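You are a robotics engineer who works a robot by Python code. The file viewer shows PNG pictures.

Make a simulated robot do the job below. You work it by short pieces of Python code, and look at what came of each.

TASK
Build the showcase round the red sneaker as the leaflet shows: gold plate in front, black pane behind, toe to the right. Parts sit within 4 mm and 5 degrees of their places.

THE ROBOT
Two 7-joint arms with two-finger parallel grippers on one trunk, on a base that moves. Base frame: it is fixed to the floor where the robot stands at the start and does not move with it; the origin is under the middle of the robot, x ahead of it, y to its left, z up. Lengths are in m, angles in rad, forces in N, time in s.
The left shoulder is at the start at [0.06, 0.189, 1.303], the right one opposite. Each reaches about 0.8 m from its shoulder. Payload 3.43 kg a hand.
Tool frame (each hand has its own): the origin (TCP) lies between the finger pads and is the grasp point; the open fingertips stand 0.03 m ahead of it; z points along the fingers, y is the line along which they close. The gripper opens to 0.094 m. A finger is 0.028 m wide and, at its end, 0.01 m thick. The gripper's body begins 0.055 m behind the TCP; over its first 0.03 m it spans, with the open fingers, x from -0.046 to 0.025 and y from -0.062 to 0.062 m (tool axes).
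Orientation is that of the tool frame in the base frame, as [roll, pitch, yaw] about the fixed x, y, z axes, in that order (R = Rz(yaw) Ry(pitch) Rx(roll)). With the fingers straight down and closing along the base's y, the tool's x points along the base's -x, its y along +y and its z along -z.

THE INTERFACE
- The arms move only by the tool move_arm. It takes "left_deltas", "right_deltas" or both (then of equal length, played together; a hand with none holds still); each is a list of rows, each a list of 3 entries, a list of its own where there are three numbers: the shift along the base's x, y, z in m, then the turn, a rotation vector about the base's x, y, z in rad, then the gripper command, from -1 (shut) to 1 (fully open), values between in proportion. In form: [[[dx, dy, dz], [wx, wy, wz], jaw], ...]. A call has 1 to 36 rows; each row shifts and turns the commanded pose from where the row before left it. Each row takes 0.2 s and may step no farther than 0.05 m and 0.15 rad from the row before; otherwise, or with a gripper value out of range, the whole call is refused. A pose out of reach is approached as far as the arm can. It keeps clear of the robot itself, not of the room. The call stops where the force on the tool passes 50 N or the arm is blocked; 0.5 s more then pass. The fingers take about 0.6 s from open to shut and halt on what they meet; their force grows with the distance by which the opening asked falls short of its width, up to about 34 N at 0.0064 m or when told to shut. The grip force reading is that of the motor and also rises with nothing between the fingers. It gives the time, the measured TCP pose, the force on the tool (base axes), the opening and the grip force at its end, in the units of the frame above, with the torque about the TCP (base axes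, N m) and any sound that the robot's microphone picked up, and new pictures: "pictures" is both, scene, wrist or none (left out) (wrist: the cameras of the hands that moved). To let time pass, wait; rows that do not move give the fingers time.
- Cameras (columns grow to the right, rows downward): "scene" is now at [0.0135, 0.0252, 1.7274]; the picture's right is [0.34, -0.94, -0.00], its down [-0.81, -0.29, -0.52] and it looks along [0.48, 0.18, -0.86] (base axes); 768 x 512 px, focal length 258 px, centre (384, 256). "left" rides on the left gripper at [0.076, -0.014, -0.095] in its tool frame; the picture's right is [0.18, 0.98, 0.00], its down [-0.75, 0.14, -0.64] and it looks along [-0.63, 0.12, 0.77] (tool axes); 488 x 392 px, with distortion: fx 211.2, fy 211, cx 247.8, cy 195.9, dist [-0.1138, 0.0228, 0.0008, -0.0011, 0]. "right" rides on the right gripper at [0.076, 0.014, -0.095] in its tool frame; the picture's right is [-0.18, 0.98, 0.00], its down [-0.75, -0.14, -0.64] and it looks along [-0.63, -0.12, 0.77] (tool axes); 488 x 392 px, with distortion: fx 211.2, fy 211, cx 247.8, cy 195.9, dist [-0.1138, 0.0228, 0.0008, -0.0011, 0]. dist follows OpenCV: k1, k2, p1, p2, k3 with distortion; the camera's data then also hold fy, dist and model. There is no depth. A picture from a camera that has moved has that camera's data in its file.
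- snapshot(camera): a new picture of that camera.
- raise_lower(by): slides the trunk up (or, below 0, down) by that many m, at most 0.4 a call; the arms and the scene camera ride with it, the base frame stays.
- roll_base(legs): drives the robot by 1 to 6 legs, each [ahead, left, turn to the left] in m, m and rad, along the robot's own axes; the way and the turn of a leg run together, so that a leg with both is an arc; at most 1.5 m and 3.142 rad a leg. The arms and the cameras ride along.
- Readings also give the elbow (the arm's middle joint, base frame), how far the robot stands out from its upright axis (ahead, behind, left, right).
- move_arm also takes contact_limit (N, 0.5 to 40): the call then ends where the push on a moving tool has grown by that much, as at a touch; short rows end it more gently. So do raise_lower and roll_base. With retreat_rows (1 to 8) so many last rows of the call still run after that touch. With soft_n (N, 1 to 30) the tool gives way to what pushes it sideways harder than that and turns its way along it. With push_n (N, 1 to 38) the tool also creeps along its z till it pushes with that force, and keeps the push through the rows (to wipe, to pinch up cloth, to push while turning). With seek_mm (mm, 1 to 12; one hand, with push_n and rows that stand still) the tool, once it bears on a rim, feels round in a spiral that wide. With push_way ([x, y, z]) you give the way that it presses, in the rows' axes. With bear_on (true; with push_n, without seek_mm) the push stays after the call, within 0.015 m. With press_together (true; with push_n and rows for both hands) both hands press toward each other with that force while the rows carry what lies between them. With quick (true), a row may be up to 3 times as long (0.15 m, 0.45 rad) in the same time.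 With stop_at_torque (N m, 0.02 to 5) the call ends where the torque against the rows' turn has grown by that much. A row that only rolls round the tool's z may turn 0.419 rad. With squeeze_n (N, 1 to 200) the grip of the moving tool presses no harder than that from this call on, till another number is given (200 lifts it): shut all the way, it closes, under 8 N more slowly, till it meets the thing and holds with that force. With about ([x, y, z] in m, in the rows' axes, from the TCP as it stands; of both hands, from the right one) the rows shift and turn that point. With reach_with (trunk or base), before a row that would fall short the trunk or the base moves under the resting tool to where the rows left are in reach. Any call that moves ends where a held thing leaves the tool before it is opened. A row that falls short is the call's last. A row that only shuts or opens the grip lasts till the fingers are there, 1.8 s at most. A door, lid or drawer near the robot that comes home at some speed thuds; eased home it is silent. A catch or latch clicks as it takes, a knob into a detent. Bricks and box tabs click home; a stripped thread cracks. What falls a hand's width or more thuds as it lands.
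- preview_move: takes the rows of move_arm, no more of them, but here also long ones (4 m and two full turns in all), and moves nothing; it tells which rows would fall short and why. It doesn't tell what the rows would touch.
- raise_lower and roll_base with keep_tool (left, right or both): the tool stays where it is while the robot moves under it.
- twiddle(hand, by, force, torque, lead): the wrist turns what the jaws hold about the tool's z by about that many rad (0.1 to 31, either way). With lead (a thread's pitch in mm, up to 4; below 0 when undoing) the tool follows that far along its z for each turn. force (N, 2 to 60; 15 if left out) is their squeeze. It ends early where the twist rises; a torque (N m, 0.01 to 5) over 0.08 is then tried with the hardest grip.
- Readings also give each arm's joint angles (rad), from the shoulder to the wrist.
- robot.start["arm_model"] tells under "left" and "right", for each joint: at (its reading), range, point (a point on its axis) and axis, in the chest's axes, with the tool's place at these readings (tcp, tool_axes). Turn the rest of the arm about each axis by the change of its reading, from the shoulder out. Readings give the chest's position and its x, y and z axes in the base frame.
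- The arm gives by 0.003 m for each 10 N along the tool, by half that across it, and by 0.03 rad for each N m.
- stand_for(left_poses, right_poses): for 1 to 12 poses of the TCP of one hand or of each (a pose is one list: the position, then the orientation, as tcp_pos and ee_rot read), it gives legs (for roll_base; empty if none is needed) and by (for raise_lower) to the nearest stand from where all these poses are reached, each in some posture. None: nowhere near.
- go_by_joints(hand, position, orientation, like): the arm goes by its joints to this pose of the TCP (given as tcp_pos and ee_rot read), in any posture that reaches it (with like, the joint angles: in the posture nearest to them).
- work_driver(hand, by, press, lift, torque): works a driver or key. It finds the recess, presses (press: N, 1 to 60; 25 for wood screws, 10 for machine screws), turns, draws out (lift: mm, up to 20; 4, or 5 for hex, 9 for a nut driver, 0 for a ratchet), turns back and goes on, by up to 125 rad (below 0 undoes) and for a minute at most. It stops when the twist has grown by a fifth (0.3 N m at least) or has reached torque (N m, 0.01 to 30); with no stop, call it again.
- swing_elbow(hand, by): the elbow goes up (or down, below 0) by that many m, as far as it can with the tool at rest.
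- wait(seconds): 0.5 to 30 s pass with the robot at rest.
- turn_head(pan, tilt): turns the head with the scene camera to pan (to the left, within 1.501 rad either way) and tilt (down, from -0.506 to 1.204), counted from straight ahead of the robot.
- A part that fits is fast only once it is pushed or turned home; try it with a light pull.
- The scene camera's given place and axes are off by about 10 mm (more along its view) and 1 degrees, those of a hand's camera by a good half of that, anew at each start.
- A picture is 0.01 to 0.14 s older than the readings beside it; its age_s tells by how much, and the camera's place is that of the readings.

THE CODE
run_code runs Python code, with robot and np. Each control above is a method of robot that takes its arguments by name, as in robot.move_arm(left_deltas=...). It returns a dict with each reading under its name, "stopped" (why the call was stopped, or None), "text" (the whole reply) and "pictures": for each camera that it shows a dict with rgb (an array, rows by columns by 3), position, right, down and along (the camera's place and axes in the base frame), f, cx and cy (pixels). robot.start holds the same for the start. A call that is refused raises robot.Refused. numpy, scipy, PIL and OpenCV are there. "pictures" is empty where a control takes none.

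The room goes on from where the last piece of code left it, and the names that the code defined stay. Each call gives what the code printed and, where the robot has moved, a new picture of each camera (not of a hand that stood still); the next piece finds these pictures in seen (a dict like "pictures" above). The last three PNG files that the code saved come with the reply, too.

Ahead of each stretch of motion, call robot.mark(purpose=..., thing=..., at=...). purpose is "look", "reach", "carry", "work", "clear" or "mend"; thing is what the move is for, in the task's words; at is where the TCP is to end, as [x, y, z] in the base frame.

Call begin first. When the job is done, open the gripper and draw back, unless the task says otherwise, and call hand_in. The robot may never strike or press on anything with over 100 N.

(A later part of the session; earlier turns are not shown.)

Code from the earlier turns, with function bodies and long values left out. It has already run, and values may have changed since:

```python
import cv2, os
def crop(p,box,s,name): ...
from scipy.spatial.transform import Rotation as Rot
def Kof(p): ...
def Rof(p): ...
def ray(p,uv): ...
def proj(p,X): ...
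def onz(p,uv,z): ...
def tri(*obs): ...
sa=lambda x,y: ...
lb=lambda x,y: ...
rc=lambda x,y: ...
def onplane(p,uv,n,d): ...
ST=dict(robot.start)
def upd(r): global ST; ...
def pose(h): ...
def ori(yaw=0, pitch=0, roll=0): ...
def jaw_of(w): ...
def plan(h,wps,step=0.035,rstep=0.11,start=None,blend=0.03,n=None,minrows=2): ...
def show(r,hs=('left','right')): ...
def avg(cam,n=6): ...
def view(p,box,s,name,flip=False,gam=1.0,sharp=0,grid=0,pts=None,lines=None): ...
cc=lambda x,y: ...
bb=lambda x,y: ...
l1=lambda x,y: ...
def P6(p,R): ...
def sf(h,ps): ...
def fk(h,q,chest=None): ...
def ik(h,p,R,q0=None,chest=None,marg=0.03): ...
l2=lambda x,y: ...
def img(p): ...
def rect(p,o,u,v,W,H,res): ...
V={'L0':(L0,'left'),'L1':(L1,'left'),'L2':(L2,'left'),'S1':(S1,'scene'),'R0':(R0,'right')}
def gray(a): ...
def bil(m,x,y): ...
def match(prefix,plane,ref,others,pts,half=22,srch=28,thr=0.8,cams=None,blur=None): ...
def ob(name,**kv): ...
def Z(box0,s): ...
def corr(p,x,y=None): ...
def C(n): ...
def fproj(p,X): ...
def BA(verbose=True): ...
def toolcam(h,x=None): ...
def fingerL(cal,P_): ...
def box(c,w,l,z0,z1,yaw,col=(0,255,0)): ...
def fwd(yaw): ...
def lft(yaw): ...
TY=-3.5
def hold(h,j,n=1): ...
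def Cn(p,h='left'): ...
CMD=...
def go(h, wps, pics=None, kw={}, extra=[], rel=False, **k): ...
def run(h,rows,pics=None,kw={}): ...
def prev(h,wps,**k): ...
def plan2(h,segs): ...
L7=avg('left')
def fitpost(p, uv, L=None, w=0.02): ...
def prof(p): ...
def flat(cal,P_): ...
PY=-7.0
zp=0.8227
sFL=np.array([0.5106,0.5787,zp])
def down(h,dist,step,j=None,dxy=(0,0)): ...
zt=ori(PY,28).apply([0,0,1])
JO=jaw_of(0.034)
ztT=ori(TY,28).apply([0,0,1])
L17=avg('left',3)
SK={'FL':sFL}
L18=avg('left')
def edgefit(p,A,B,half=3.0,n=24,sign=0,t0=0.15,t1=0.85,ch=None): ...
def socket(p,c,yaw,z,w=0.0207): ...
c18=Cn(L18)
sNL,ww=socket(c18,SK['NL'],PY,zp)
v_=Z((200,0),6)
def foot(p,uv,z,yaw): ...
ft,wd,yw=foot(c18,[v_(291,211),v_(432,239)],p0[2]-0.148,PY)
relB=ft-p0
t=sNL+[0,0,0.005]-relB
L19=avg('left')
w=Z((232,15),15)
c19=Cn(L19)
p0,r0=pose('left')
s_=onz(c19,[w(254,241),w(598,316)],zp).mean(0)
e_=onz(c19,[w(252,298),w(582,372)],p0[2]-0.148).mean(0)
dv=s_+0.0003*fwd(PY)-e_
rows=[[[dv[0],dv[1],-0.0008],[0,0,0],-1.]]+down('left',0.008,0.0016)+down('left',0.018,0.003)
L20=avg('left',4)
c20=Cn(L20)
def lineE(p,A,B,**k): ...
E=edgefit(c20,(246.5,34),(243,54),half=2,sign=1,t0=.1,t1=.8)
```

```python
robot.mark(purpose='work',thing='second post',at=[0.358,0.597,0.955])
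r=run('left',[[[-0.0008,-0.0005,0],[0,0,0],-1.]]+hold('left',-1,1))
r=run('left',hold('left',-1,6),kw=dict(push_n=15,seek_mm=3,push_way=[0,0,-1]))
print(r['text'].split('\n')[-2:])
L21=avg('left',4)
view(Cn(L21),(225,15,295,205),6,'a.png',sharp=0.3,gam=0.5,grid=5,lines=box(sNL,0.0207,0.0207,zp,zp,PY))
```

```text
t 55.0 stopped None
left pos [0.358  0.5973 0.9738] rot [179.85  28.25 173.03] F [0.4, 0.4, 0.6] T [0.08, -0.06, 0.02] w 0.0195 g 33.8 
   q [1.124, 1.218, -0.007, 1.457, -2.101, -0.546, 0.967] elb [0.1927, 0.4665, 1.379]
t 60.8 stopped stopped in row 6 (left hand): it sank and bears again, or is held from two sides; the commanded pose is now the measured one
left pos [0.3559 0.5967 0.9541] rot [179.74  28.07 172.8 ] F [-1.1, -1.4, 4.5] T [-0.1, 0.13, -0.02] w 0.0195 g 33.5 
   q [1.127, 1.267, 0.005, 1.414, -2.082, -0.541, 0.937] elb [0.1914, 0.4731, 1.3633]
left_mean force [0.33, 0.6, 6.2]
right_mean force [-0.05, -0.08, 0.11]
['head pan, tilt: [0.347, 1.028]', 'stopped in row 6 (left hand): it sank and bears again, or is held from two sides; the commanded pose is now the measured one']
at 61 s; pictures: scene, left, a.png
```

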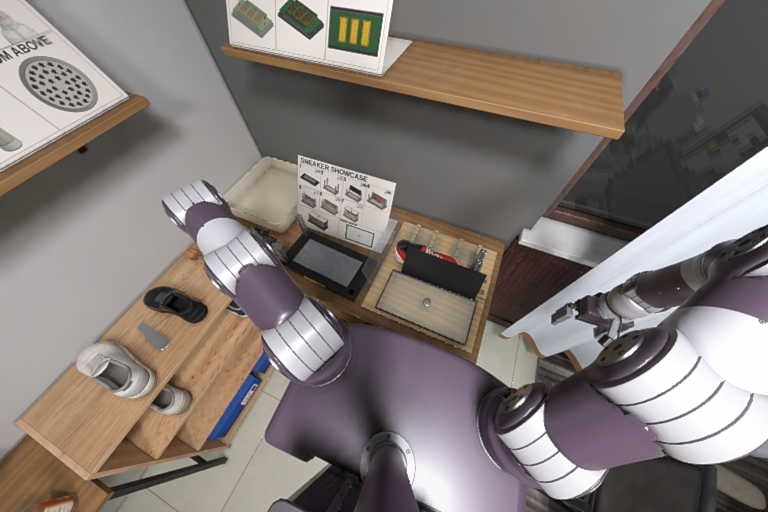

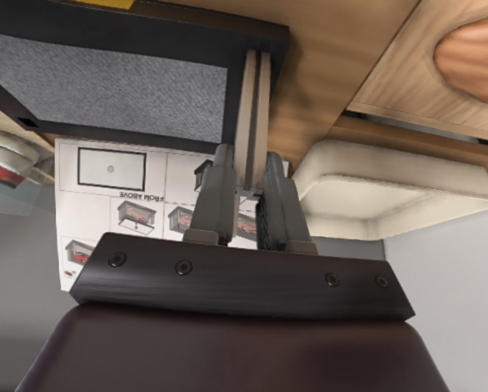

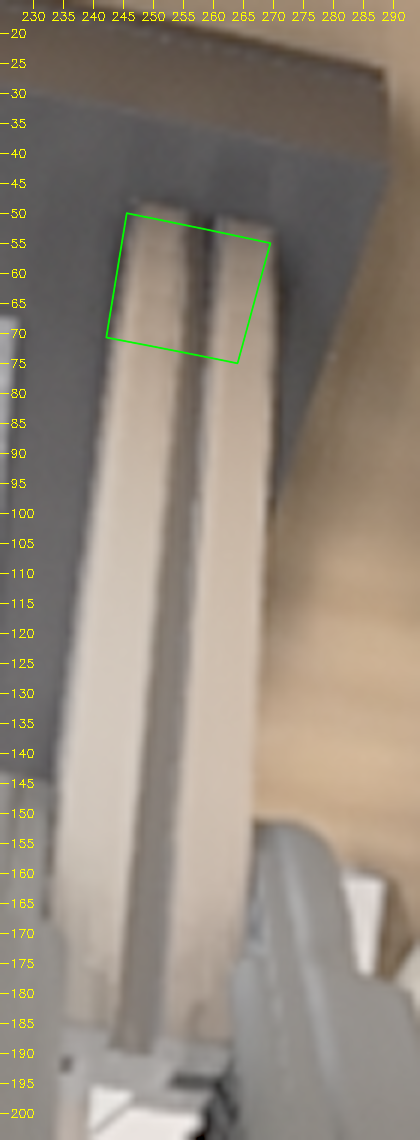

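```python
NL_seat=pose('left')
robot.mark(purpose='clear',thing='second post',at=[0.335,0.6,1.0])
r=run('left',hold('left',JO,1))
p0=CMD['left'][0]
pD=np.array([0.5882,-0.1272,0.951]);gD=pD-0.008*fwd(TY)+[0,0,0.014]
robot.mark(purpose='reach',thing='third post',at=gD.tolist())
WP=[(p0-0.055*zt,ori(PY,28),JO),([0.37,0.48,1.05],None,None),([0.53,-0.05,1.05],ori(TY,29),None),(gD-0.045*ztT,None,None)]
prev('left',WP+[(gD,None)],step=0.042)
r=go('left',WP,step=0.042)
L22=avg('left');S22=avg('scene')
view(Cn(L22),(190,20,320,200),6,'a.png',sharp=0.5,gam=0.8,grid=10,lines=box(pD,0.02,0.02,0.818,0.951,TY))
view(Cn(S22,'scene'),(260,190,385,305),9,'b.png',sharp=0.5,gam=0.7,grid=10,lines=box(sFL,0.02,0.02,zp,0.95,PY)+box(sNL,0.02,0.02,zp,0.95,PY))
```

```text
t 62.2 stopped None
left pos [0.3565 0.5978 0.9537] rot [-179.97   28.19  172.86] F [0.4, -0.2, 0.4] T [0.02, 0.01, -0.05] w 0.0347 g 0.0 
   q [1.129, 1.271, 0.002, 1.41, -2.091, -0.545, 0.946] elb [0.1914, 0.4731, 1.3633]
left_mean force [-0.3, 0.33, 0.49]
right_mean force [-0.15, 0.11, -0.48]
every row is in reach
t 68.0 stopped None
left pos [ 0.5585 -0.1244  1.0033] rot [179.68  29.22 176.41] F [0.0, -0.4, 0.5] T [0.0, 0.0, 0.0] w 0.0347 g 0.1 
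   q [-0.658, 1.314, -0.19, 1.379, 2.183, -0.347, -1.681] elb [0.3055, -0.0026, 1.3802]
at 68 s; pictures: scene, left, a.png, b.png
```

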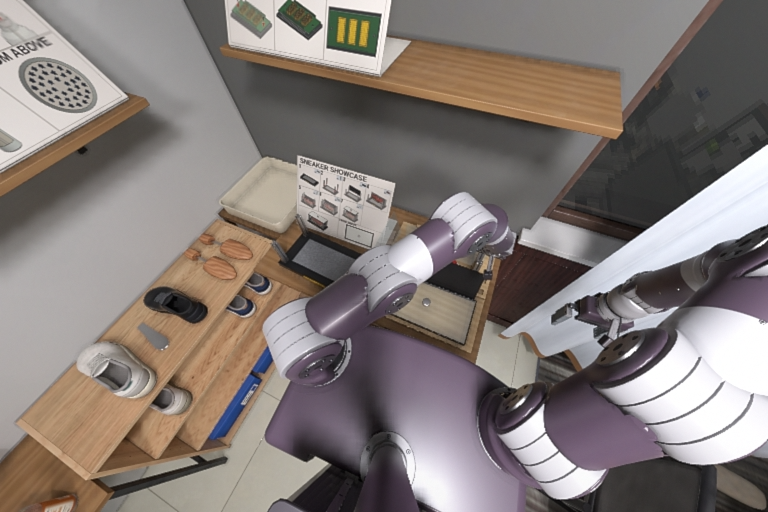

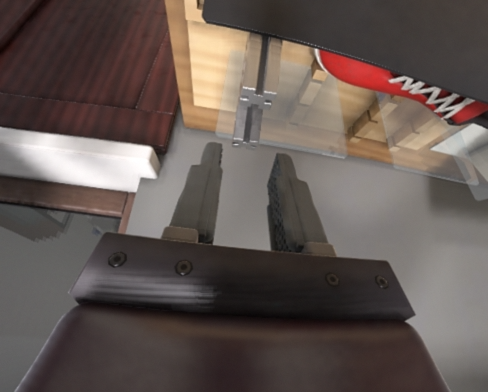

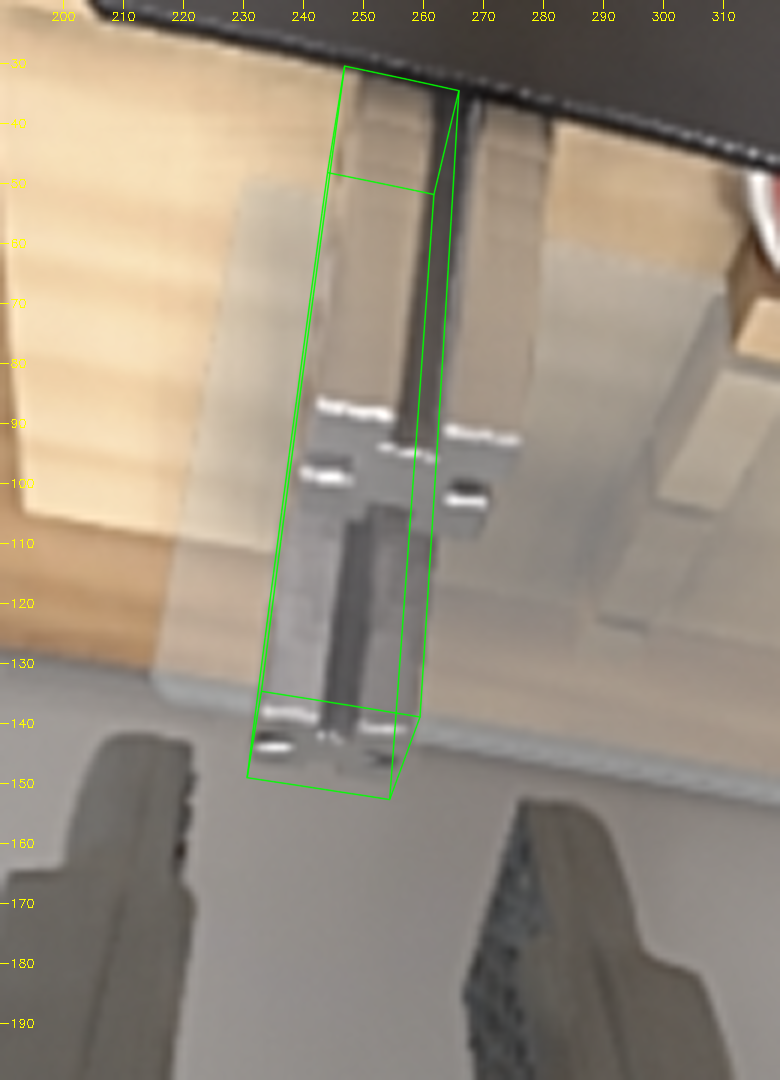

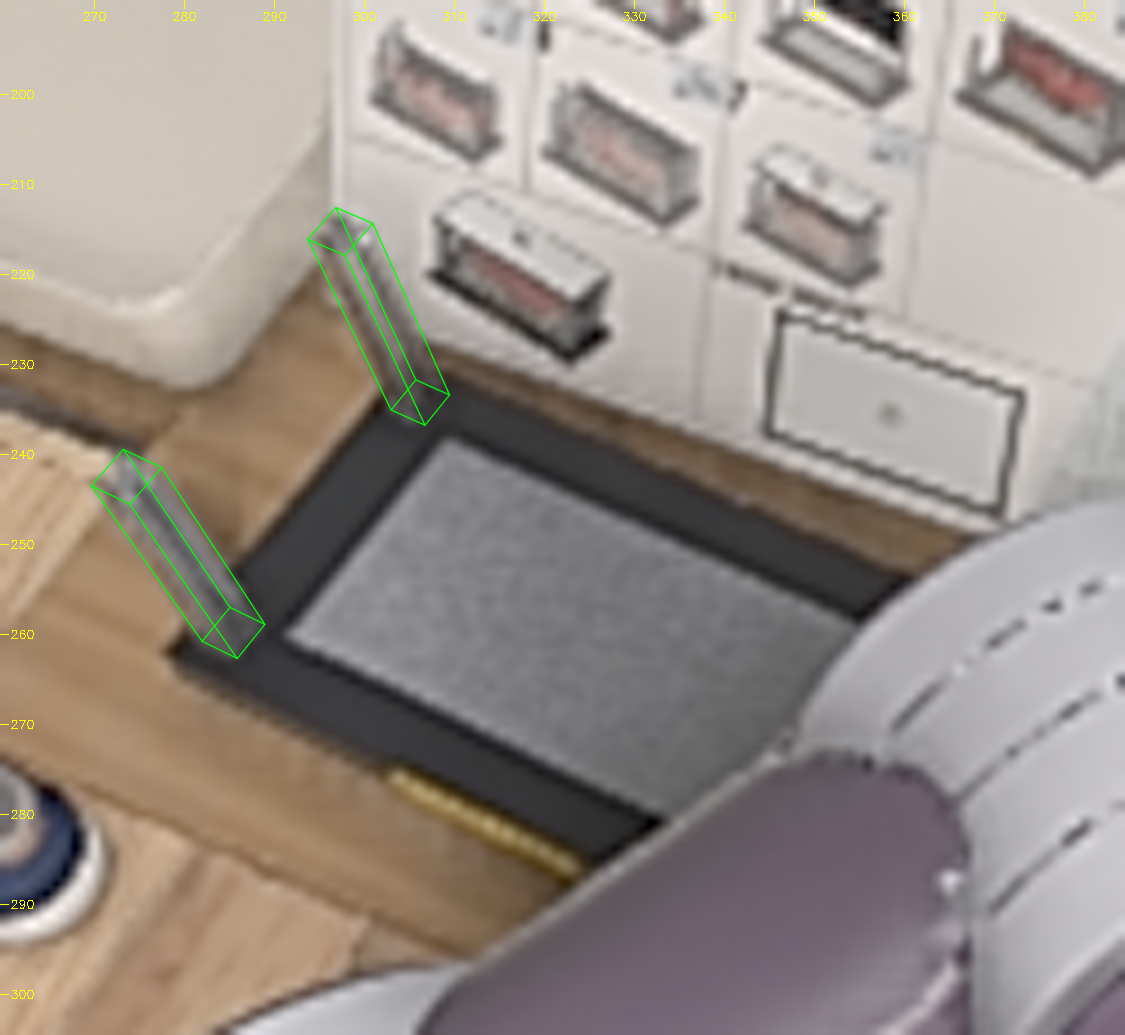

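```python
pD=onz(Cn(L22),(244.4,144.0),0.951);print(pD,'C',onz(Cn(L22),(256.3,98.7),0.951))
gD=pD-0.008*fwd(TY)+[0,0,0.0135]
r=go('left',[(gD+[0.0005,0,0.0005],ori(TY,29),JO)],rel=True,step=0.018)
print(gD)
L23=avg('left',4)
view(Cn(L23),(190,20,320,240),5,'a.png',sharp=0.5,gam=0.8,grid=10,lines=box(pD,0.02,0.02,0.818,0.951,TY))
```

```text
[ 0.5878 -0.1272  0.951 ] C [ 0.5399 -0.1244  0.951 ]
t 69.3 stopped None
left pos [ 0.5813 -0.1275  0.9657] rot [179.91  29.34 176.53] F [-0.4, 0.4, 0.0] T [0.0, 0.01, 0.0] w 0.0347 g 0.1 
   q [-0.634, 1.473, -0.204, 1.178, 2.306, -0.365, -1.827] elb [0.3194, -0.0005, 1.3323]
[ 0.5798 -0.1268  0.9645]
at 69 s; pictures: scene, left, a.png
```

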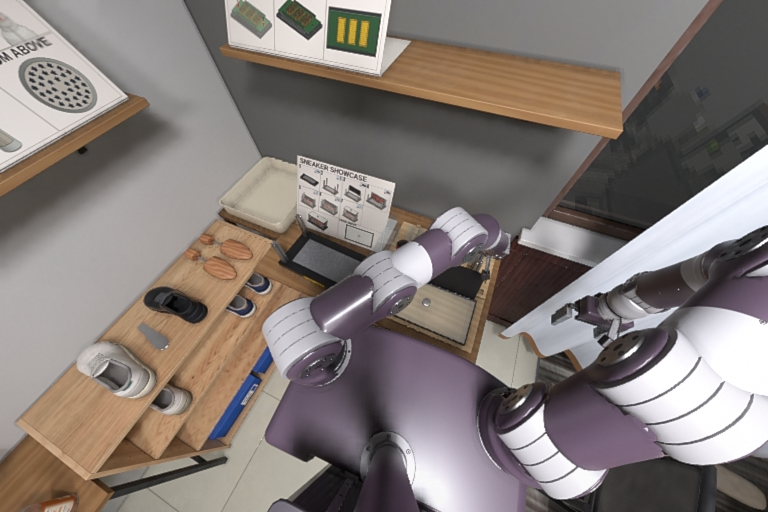

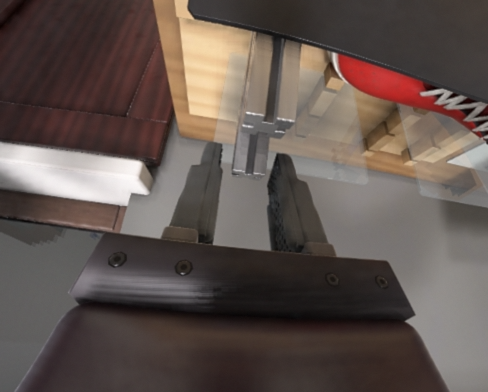

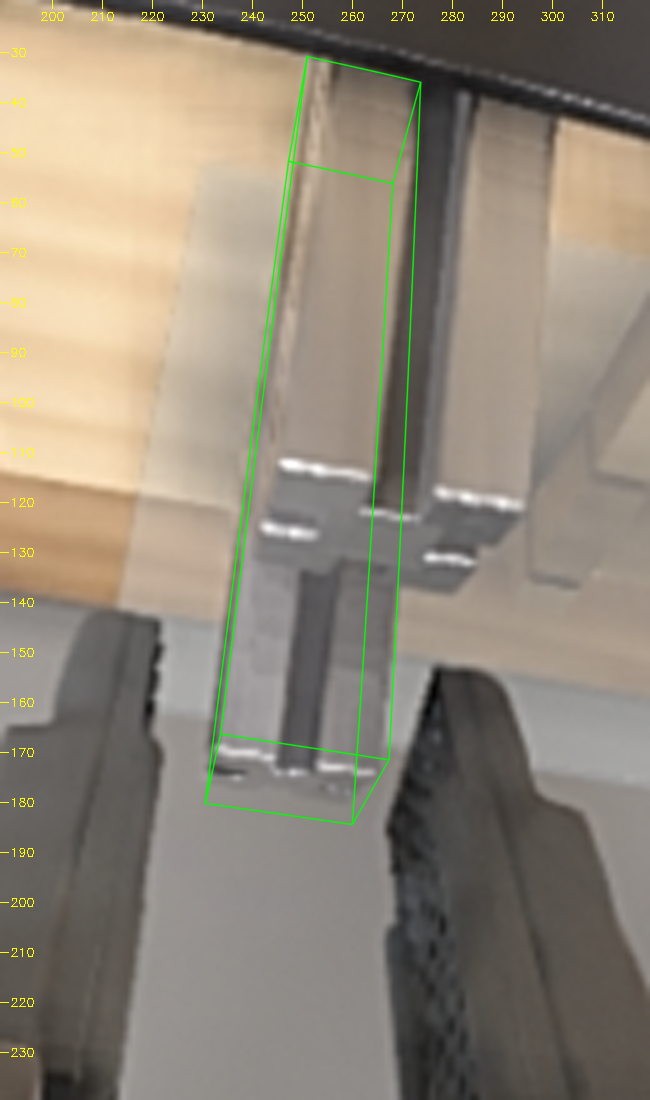

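```python
r=run('left',hold('left',-1,2))
robot.mark(purpose='carry',thing='third post',at=[0.466,0.27,0.965])
g0=CMD['left'][0]
look3=SK['FR']+[-0.035,0.042,0.195]
rows=plan2('left',[([(g0+[0,0,0.024],None)],dict(step=0.006,n=6)),([(g0+[-0.006,0,0.09],None),([0.565,-0.125,1.14],None),([0.50,0.05,1.14],None),([0.44,0.31,1.135],ori(PY,29)),(look3,None)],dict(step=0.032))])
print(len(rows));print(robot.preview_move(left_deltas=rows)['text'])
if ST['left_width']<0.0205:
    r=run('left',rows)
    L24=avg('left');V['L24']=(L24,'left')
    LN=[]
    for n in SK: LN+=box(SK[n],0.0207,0.0207,zp,zp,PY)
    view(Cn(L24),(110,0,300,210),6,'a.png',sharp=0.5,gam=0.6,grid=10,lines=LN)
```

```text
t 70.0 stopped None
left pos [ 0.5811 -0.1273  0.9656] rot [-179.97   29.28  176.47] F [-0.5, 0.0, -1.0] T [-0.01, -0.02, 0.0] w 0.0193 g 34.0 
   q [-0.634, 1.473, -0.204, 1.18, 2.306, -0.365, -1.829] elb [0.3194, -0.0005, 1.3323]
left_mean force [0.0, 0.15, 0.0]
right_mean force [-0.16, 0.04, -0.04]
30
every row is in reach
t 77.2 stopped None
left pos [0.4366 0.3134 1.0172] rot [179.85  29.34 172.92] F [-0.5, -0.5, 0.0] T [-0.01, -0.02, 0.0] w 0.0193 g 34.0 
   q [0.461, -0.017, 1.595, 1.103, 1.494, 0.274, -2.014] elb [0.1977, 0.2575, 1.4254]
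at 77 s; pictures: scene, left, a.png
```

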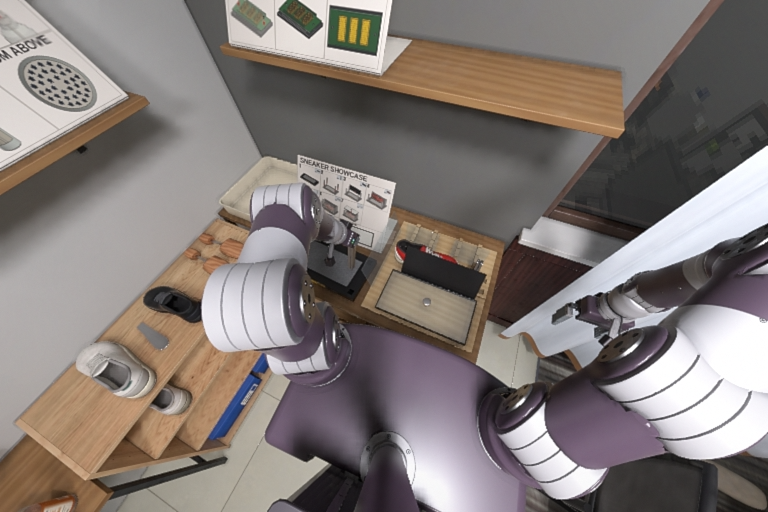

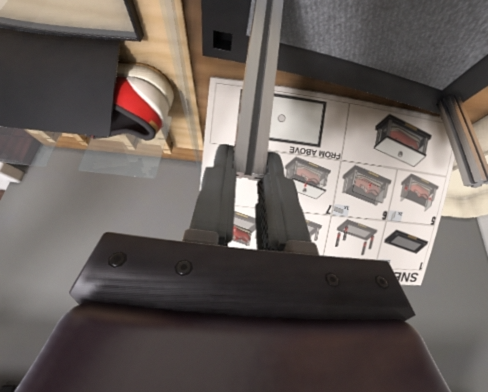

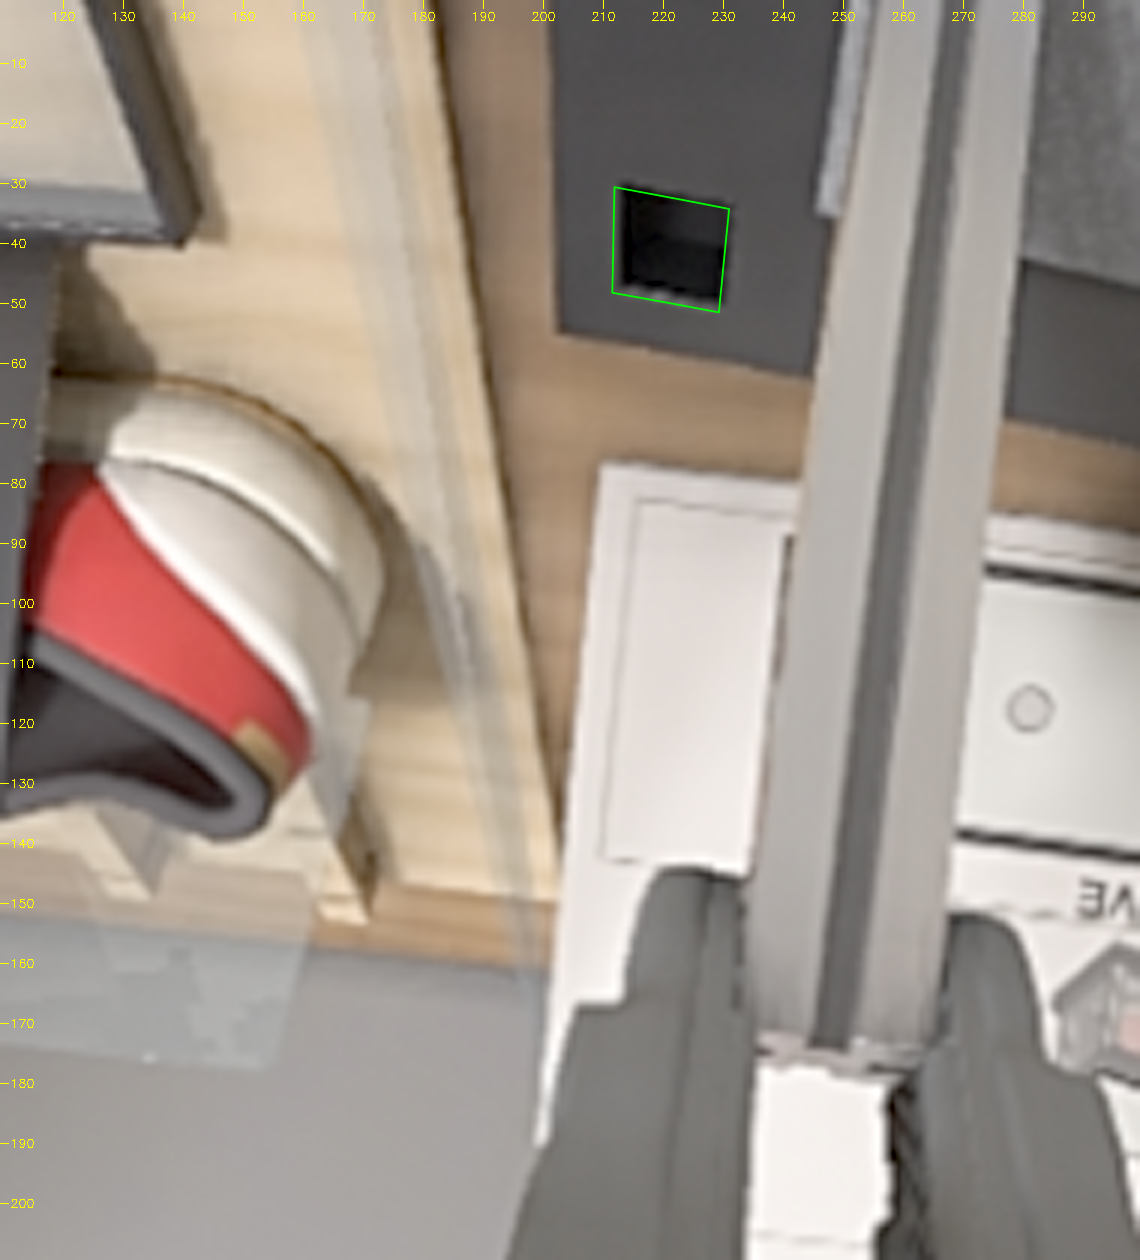

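```python
print(r['text'])
S24=avg('scene');c24=Cn(L24)
EL=edgefit(c24,(254.8,3),(234.5,160),half=3,t0=0.02,t1=0.98,n=40);ER=edgefit(c24,(282.7,3),(266.5,160),half=3,t0=0.02,t1=0.98,n=40)
print(np.round(np.c_[EL,ER][::4],1))
tc=toolcam('left')
for E,y in ((EL,-0.01),(ER,0.01)):
    Q=np.array([onplane(tc,e,[0,1,0],y) for e in E]);print(np.round(Q[::6]*1e3,1).tolist())
view(Cn(S24,'scene'),(310,205,385,300),13,'a.png',sharp=0.5,gam=0.7,grid=5,lines=box(pose('left')[0]+[0.0065,-0.001,0],0.02,0.02,1.0172-0.161,1.0172-0.0145,PY))
view(L24,(215,130,290,200),13,'b.png',sharp=0.5,gam=0.9,grid=5)
```

```text
time_s: 77.2
left_tcp_pos: [0.4366, 0.3134, 1.0172]
left_ee_rot: [3.139, 0.512, 3.018]
left_contact_force: [-0.5, -0.5, 0.0]
left_torque: [-0.01, -0.02, 0.0]
left_width: 0.0193
left_grasp_force: 34.0
left_joint angles: [0.461, -0.017, 1.595, 1.103, 1.494, 0.274, -2.014]
left_elbow: [0.1977, 0.2575, 1.4254]
right_tcp_pos: [0.3655, -0.3759, 1.0635]
right_ee_rot: [-3.139, -0.001, 3.14]
right_contact_force: [-0.6, -0.1, -0.4]
right_torque: [0.01, 0.01, -0.01]
right_width: 0.0941
right_grasp_force: 0.1
right_joint angles: [0.55, 0.513, 0.398, 1.852, -0.002, 0.377, -0.55]
right_elbow: [0.2507, -0.3051, 1.5104]
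left joints allow a turn about the tool's z of: [1.047, -6.109]
trunk travel left (down, up): [-0.874, 0.116]
robot x, y, heading: [0.0023, 0.0027, 0.003]
stands out: [0.465, 0.23, 0.373, 0.438]
chest position: [0.0017, -0.0008, 1.2996]
chest axes: [[1.0, 0.0, -0.0012], [0.0, 1.0, 0.0002], [0.0012, -0.0002, 1.0]]
head pan, tilt: [0.347, 1.028]
[[251.    5.7 282.5   6.2]
 [253.   21.7 280.9  21.6]
 [249.3  36.9 279.5  37.1]
 [247.2  52.4 277.7  52.5]
 [244.5  67.7 276.4  68. ]
 [242.7  83.2 274.4  83.4]
 [239.3  98.5 273.1  98.9]
 [237.5 114.  271.3 114.4]
 [235.9 129.5 269.6 129.8]
 [233.9 144.9 268.  145.3]]
[[111.0, -10.0, 395.4], [75.9, -10.0, 58.0], [61.6, -10.0, 77.8], [47.8, -10.0, 69.3], [24.9, -10.0, 93.5], [19.0, -10.0, 55.7], [11.7, -10.0, 33.7]]
[[94.4, 10.0, 101.4], [79.6, 10.0, 87.4], [65.9, 10.0, 72.4], [53.3, 10.0, 59.3], [41.7, 10.0, 46.2], [30.5, 10.0, 35.2], [20.2, 10.0, 24.0]]
at 77 s; pictures: a.png, b.png
```

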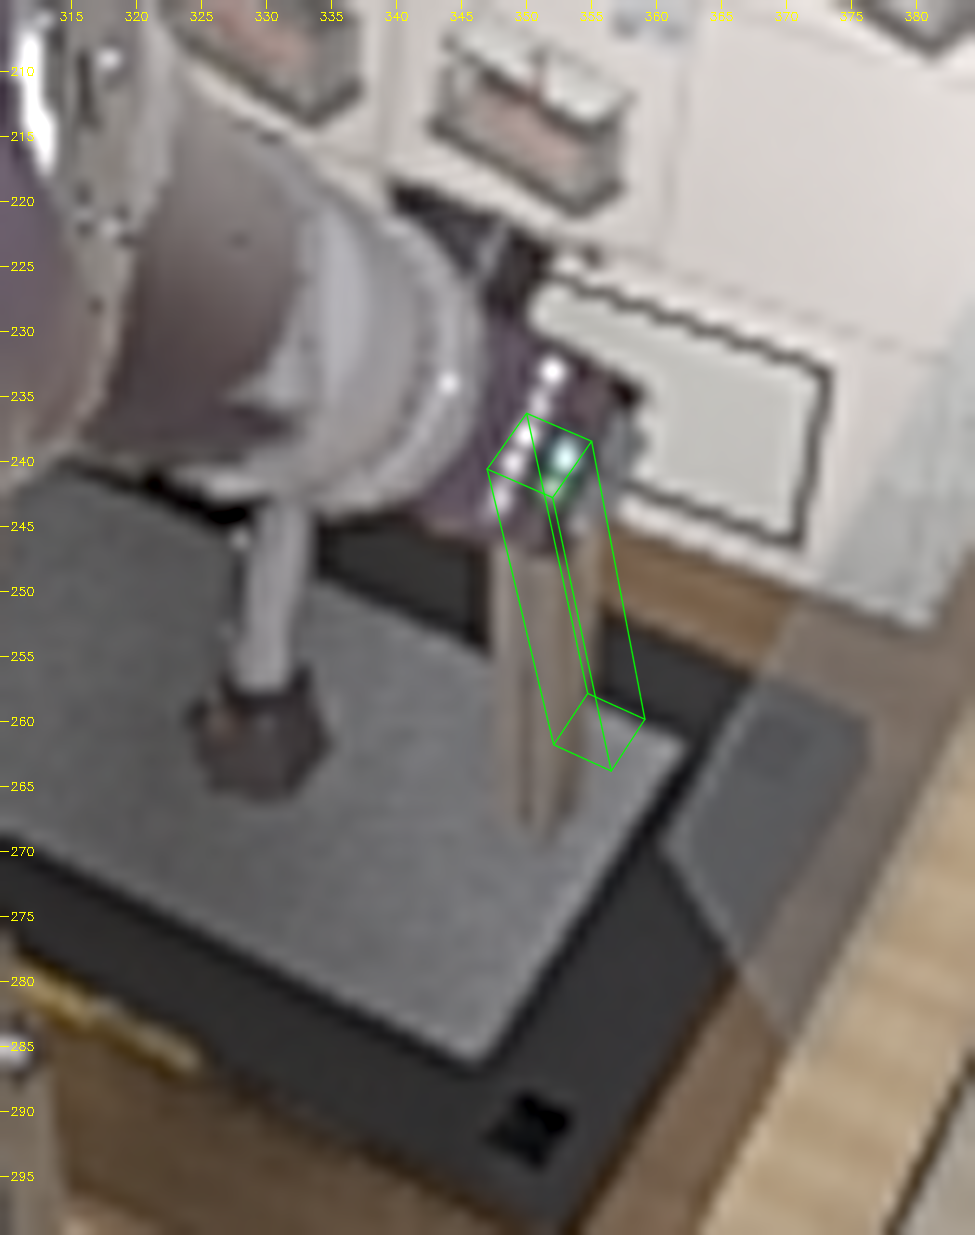

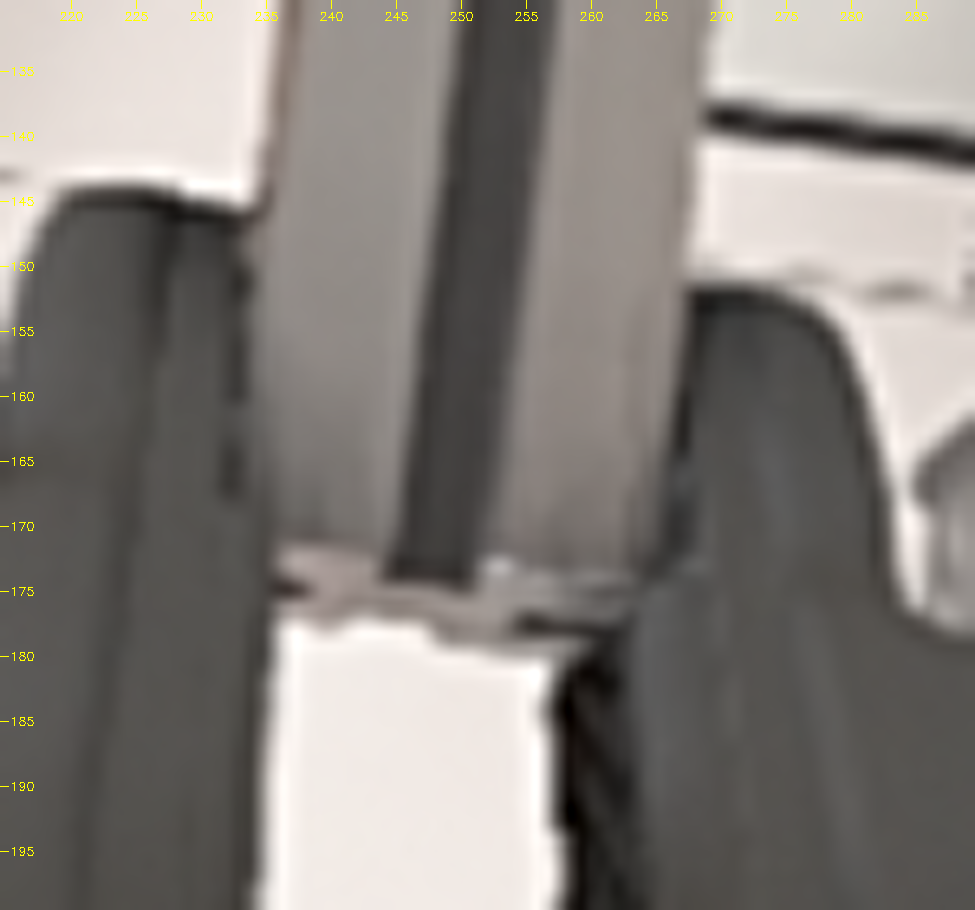

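```python
def edges_rows(p,rows,guess,sign,half=2.5):
    g=gray(img(p));out=[]
    for r_ in rows:
        c0=guess(r_);s=np.arange(-half-1,half+1.01,0.25)
        v=np.mean([cv2.remap(g,(guess(r_+k)+s).astype(np.float32)[None],np.full((1,len(s)),r_+k,np.float32),cv2.INTER_CUBIC)[0] for k in (-2,-1,0,1,2)],0)
        gr=(v[4:]-v[:-4]);gr=np.abs(gr) if sign==0 else gr*sign;gs=s[2:-2];k=int(np.argmax(gr));lo,hi=max(k-4,0),min(k+5,len(gr));ww=np.maximum(gr[lo:hi]-0.3*gr[k],1e-9)
        out.append((c0+gs[lo:hi]@ww/ww.sum(),r_))
    return np.array(out)
def lin(A,B): return lambda r_:A[0]+(B[0]-A[0])*(r_-A[1])/(B[1]-A[1])
def postline(p,rows,gl,gr_):
    EL=edges_rows(p,rows,gl,0,1.6);ER=edges_rows(p,rows,gr_,0,1.6)
    QR=np.array([onplane(tc,e,[0,1,0],0.01) for e in ER])
    # depth from width
    out=[]
    a_=np.polyfit(QR[:,2],QR[:,0],1)
    vl=ray(tc,EL);o_=tc['position']
    # left edge: y where its rays meet the fitted face plane x=a z+b
    tt=(a_[0]*o_[2]+a_[1]-o_[0])/(vl[:,0]-a_[0]*vl[:,2]);yl=o_[1]+tt*vl[:,1]
    return np.degrees(np.arctan(a_[0])),a_[1]*1e3,np.round((QR[:,0]-np.polyval(a_,QR[:,2]))*1e3,1),np.round(yl*1e3,2)
print('L18',postline(L18,range(45,150,10),lin((248.2,40),(233.5,150)),lin((271.3,45),(266.7,150))))
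print('L17',postline(L17,range(45,150,10),lin((248.2,40),(233.5,150)),lin((270,45),(266.7,150))))
print('L7',postline(L7,range(35,150,10),lin((251.5,25),(234,150)),lin((272.7,30),(266.7,150))))
print('L24',postline(L24,range(5,150,10),lin((255,5),(234.7,150)),lin((282.6,5),(267.5,150))))
# true front face of post 2 in the tool frame (foot known from the socket)
R18=Rot.from_euler('xyz',[179.74,28.02,172.98],degrees=True)
Fq=R18.inv().apply(np.array([0.0081,-0.0014,-0.148])-0.01*fwd(PY));Tq=onplane(tc,(264.5,189),[0,1,0],0.01);print(Fq,Tq,np.degrees(np.arctan((Fq[0]-Tq[0])/(Fq[2]-Tq[2]))))
print('top L24',onplane(tc,(265.5,174.5),[0,1,0],0.01))
```

```text
L18 (np.float64(27.231165404445104), np.float64(3.792995240694147), array([-0.1,  0.1, -0.2,  0. ,  0.7, -0.2,  0.2, -0.5, -0. , -0. ,  0.2]), array([-10.03, -10.26,  -9.65,  -9.51,  -9.57,  -9.48,  -9.5 ,  -9.47,  -9.43, -10.38, -10.12]))
L17 (np.float64(27.570994798993155), np.float64(0.42380020601942076), array([-0.9, -0. ,  0.8,  1.8,  1. ,  1.9, -4.3, -1. , -1.1,  0.3,  1.5]), array([ -9.95,  -9.53, -11.01, -10.82, -10.94,  -9.49,  -9.41,  -9.42, -10.65,  -9.32,  -9.39]))
L7 (np.float64(29.961676154595743), np.float64(2.35084976543581), array([-0.2,  0.6,  0.2,  0.1,  0. ,  0.7, -0.1, -2.7,  0.3, -0.1,  0.5,  0.8]), array([ -9.08,  -9.61,  -9.88,  -9.95, -10.1 ,  -9.95, -10.09,  -9.76, -10.11, -10.01, -10.18, -10.93]))
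L24 (np.float64(43.76522051429472), np.float64(-2.7335947374075107), array([-0.3, -0.4, -0.1, -0.2,  0.4, -0.1,  0.3, -0.9,  4.8, -0.5, -0.3, -0.7, -0.9, -0.8, -0.1]), array([ -9.23,  -9.3 ,  -9.31,  -9.58, -10.29, -10.35, -10.3 , -10.31, -10.26,  -9.94, -10.6 , -10.54, -10.44, -10.3 , -10.35]))
[ 0.0711 -0.001   0.1298] [0.0042 0.01   0.0015] 27.54858517994769
top L24 [0.0089 0.01   0.0091]
at 77 s; pictures: none, as the robot has not moved
```

```python
sFR,ww=socket(c24,SK['FR'],PY,zp);print(sFR,ww)
# lateral check through the image: centre line of the front face, extrapolated
EL=edges_rows(L24,range(5,150,10),lin((255,5),(234.7,150)),0,1.6);ER=edges_rows(L24,range(5,150,10),lin((282.6,5),(267.5,150)),0,1.6)
GL=edges_rows(L24,range(5,150,10),lin((266,5),(247,150)),-1,2);GR=edges_rows(L24,range(5,150,10),lin((270.7,5),(254,150)),1,2)
nrm=np.array([1,0,-np.tan(np.radians(43.9))])
Gm=np.array([onplane(tc,e,nrm,-0.0026) for e in (GL+GR)/2]);print(np.round(Gm[:,1]*1e3,2),np.polyval(np.polyfit(Gm[:,2],Gm[:,1],1),0.116))
GL=edges_rows(L18,range(45,150,10),lin((257.3,45),(246.5,150)),-1,2);GR=edges_rows(L18,range(45,150,10),lin((261.3,45),(254.2,150)),1,2)
Gm2=np.array([onplane(tc,e,[1,0,-np.tan(np.radians(27.5))],0.0036) for e in (GL+GR)/2]);print(np.round(Gm2[:,1]*1e3,2))
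footT=np.array([0.1015,-0.0006,0.1230])
R44=ori(PY,44)
t=sFR+[0,0,0.006]-R44.apply(footT);print(t)
WP=[(t+[-0.005,0.012,0.014],R44),(t,None)]
prev('left',WP+[(t-[0,0,0.03],None)])
```

```text
[0.4714 0.2707 0.8227] [0.0199 0.0205]
[-0.02 -0.01 -0.19  0.14 -0.    0.08  0.2   0.14  0.04  0.04  0.14  0.18  0.17  0.17  0.21] -9.577851946616093e-05
[ 0.14  0.01 -0.02  0.03  0.06  0.11  0.05  0.13  0.21  0.21  0.18]
[0.4592 0.2728 0.9877]
every row is in reach
at 77 s; pictures: scene
```

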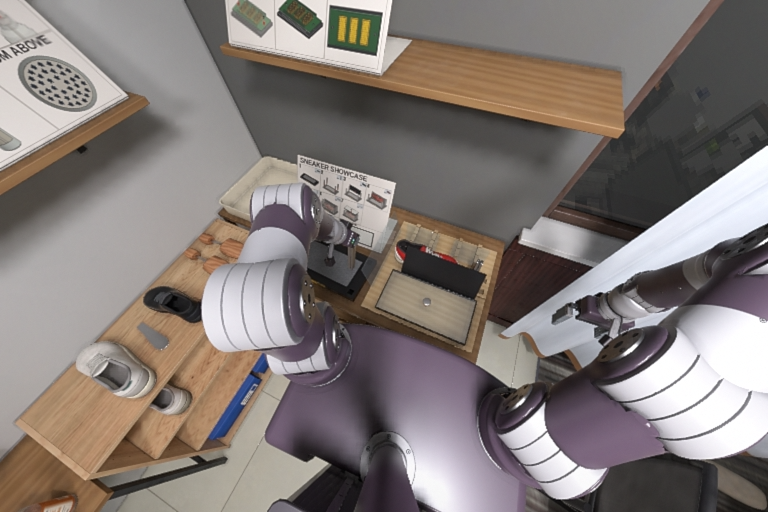

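```python
footT=np.array([0.1015,0.0,0.1230])
sFR=np.array([0.4717,0.2705,zp])
t=sFR+[0,0,0.006]-R44.apply(footT)
robot.mark(purpose='carry',thing='third post',at=t.tolist())
r=go('left',[(t+[-0.004,0.012,0.014],R44),(t,None)],rel=True,step=0.015,rstep=0.06,blend=0.006)
L25=avg('left');S25=avg('scene')
print('L25',postline(L25,range(5,150,10),lin((255,5),(234.7,150)),lin((282.6,5),(267.5,150))))
p0,r0=pose('left');print('foot',p0+r0.apply(footT),'socket',sFR)
view(Cn(L25),(130,0,330,200),6,'a.png',sharp=0.5,gam=0.6,grid=10,lines=box(sFR,0.02,0.02,zp,0.956,PY))
view(Cn(S25,'scene'),(320,205,395,300),12,'b.png',sharp=0.5,gam=0.7,grid=5,lines=box(sFR,0.02,0.02,zp,0.97,PY))
```

```text
t 79.1 stopped None
left pos [0.4601 0.2704 0.9869] rot [179.51  44.06 172.8 ] F [0.7, 0.2, -0.4] T [-0.05, 0.02, -0.01] w 0.0193 g 34.1 
   q [0.37, 0.171, 1.616, 1.101, 2.475, 0.555, -2.922] elb [0.2222, 0.2508, 1.3877]
L25 (np.float64(41.57616809172671), np.float64(1.3693317426619562), array([ 2.7,  2.3, -6.9, -1.7, -0.3, -0.7, -0.7,  6.3,  5.1,  4.2,  2.7, -3.9, -3.3, -3. , -2.9]), array([-10.55,  -9.12,  -9.23,  -9.19,  -9.84, -10.09, -10.07, -10.28, -10.24, -10.38, -10.36, -10.34, -10.35, -10.35, -10.35]))
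foot [0.4727 0.2699 0.8279] socket [0.4717 0.2705 0.8227]
at 79 s; pictures: scene, left, a.png, b.png
```

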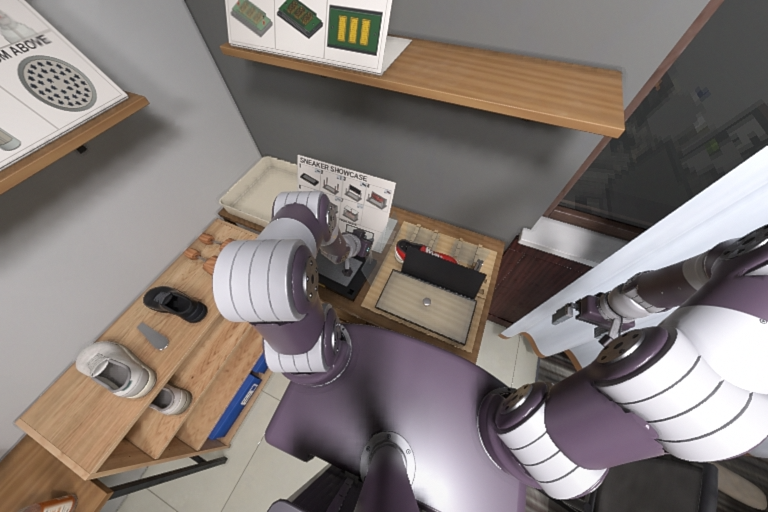

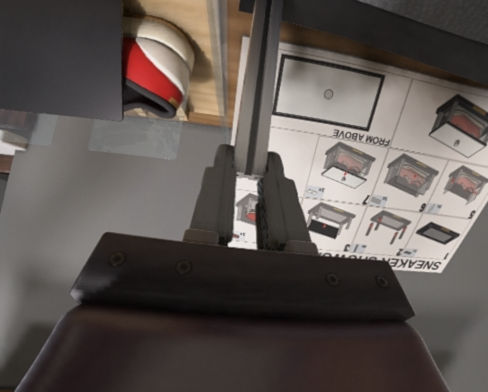

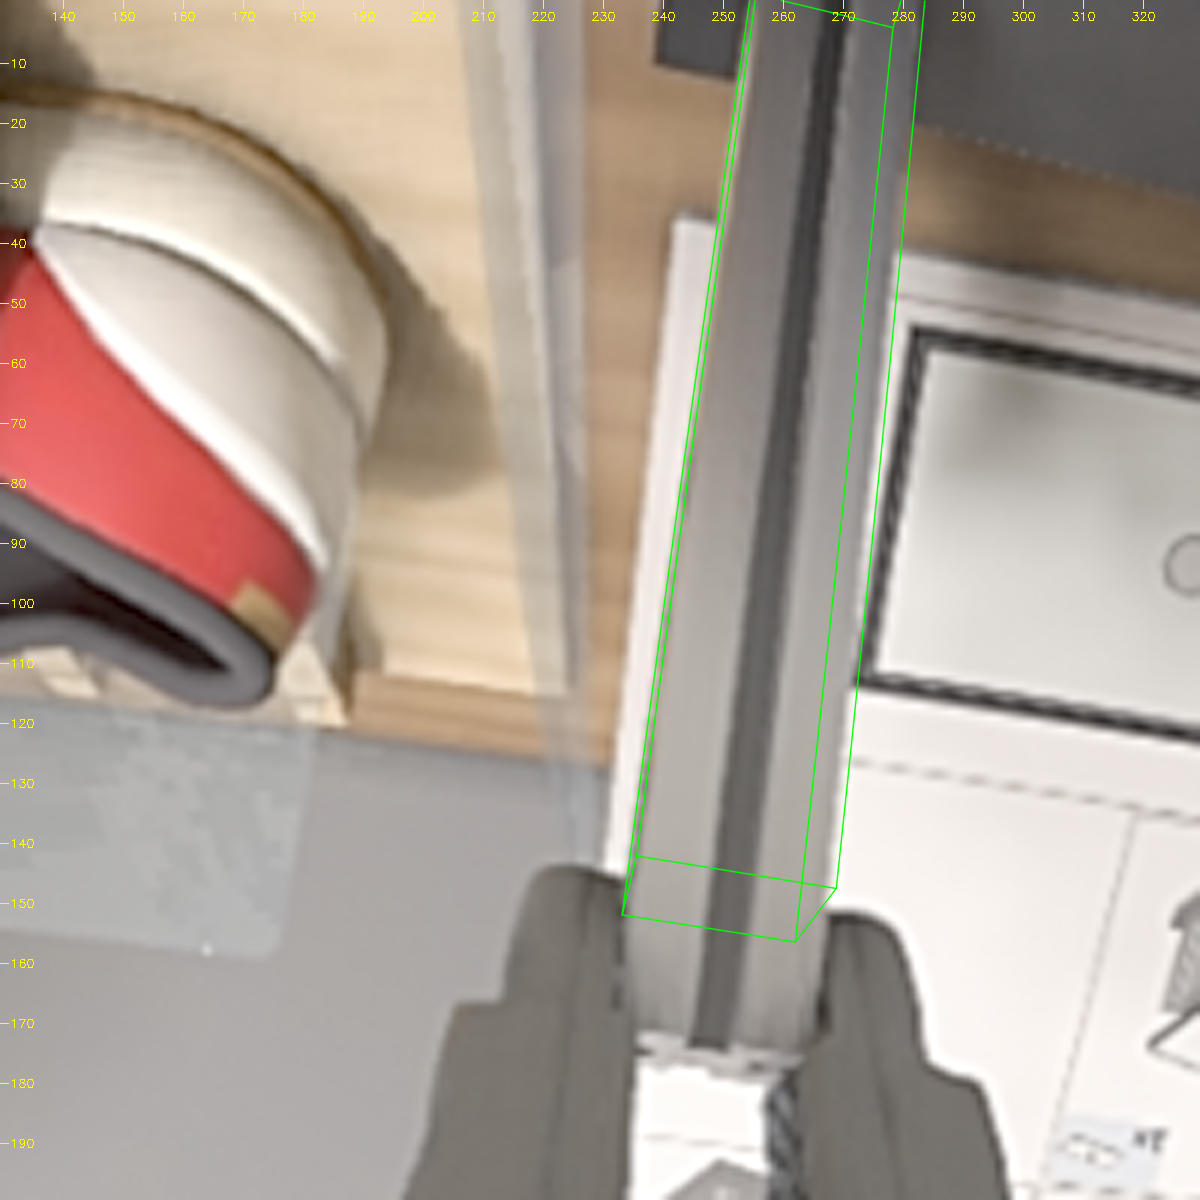

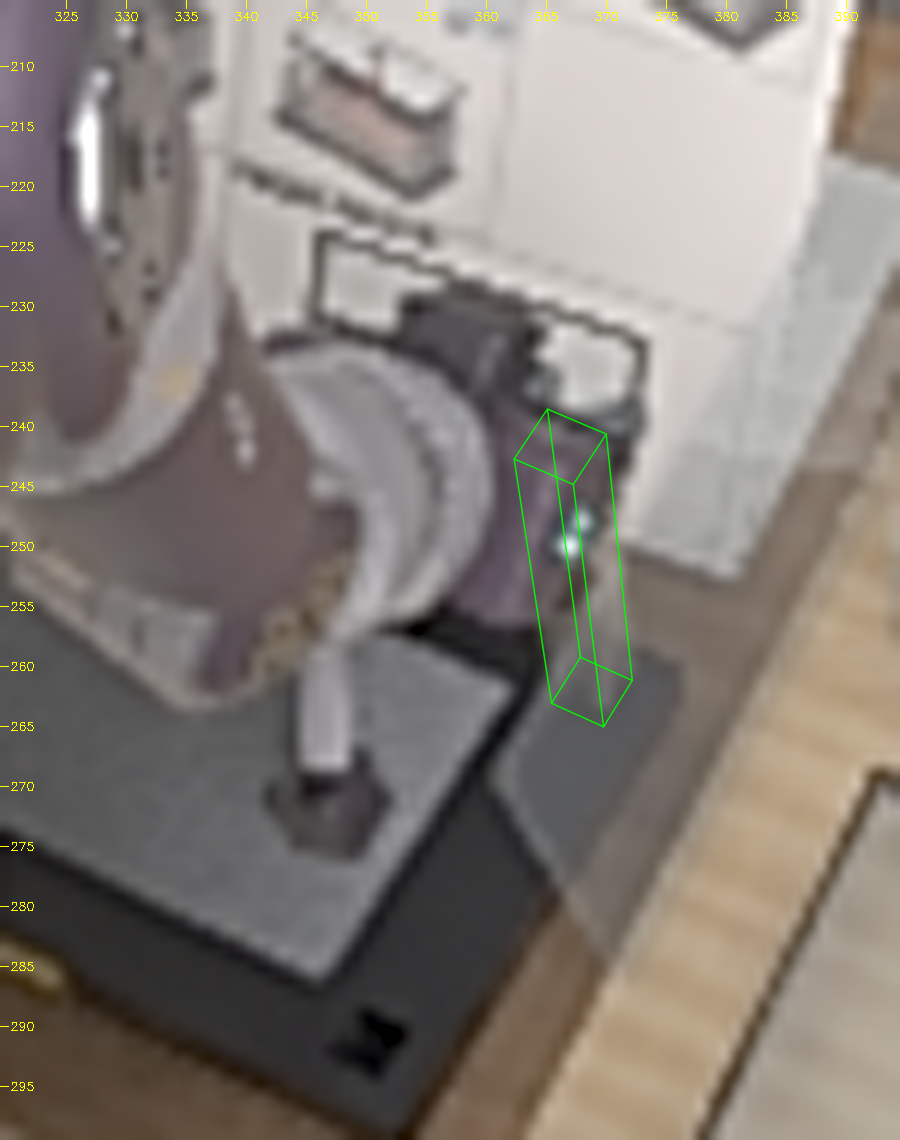

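```python
robot.mark(purpose='work',thing='third post',at=[0.459,0.271,0.964])
r=run('left',[[[-0.0008,0.0006,-0.0015],[0,0,0],-1.],[[0,0,-0.0015],[0,0,0],-1.]])
r=run('left',hold('left',-1,6),kw=dict(push_n=14,seek_mm=4,push_way=[0,0,-1]))
L26=avg('left',4)
p0,r0=pose('left');print('foot',p0+r0.apply(footT),'socket',sFR)
view(Cn(L26),(180,0,330,200),6,'a.png',sharp=0.5,gam=0.6,grid=10,lines=box(sFR,0.02,0.02,zp,0.9505,PY))
```

```text
t 79.7 stopped None
left pos [0.4588 0.2722 0.984 ] rot [179.79  43.95 172.75] F [-0.6, -0.3, -0.5] T [0.02, 0.03, -0.03] w 0.0193 g 33.9 
   q [0.374, 0.241, 1.546, 1.147, 2.513, 0.592, -2.972] elb [0.2303, 0.2588, 1.3899]
t 98.4 stopped None
left pos [0.4573 0.2718 0.9633] rot [179.45  45.03 173.21] F [2.6, 0.4, 9.0] T [-0.1, -0.35, -0.06] w 0.0193 g 34.2 
   q [0.375, 0.321, 1.604, 1.03, 2.548, 0.628, -3.004] elb [0.231, 0.2545, 1.3673]
left_mean force [0.07, 0.29, 6.51]
right_mean force [0.01, 0.04, -0.06]
foot [0.4726 0.2712 0.8046] socket [0.4717 0.2705 0.8227]
at 98 s; pictures: scene, left, a.png
```

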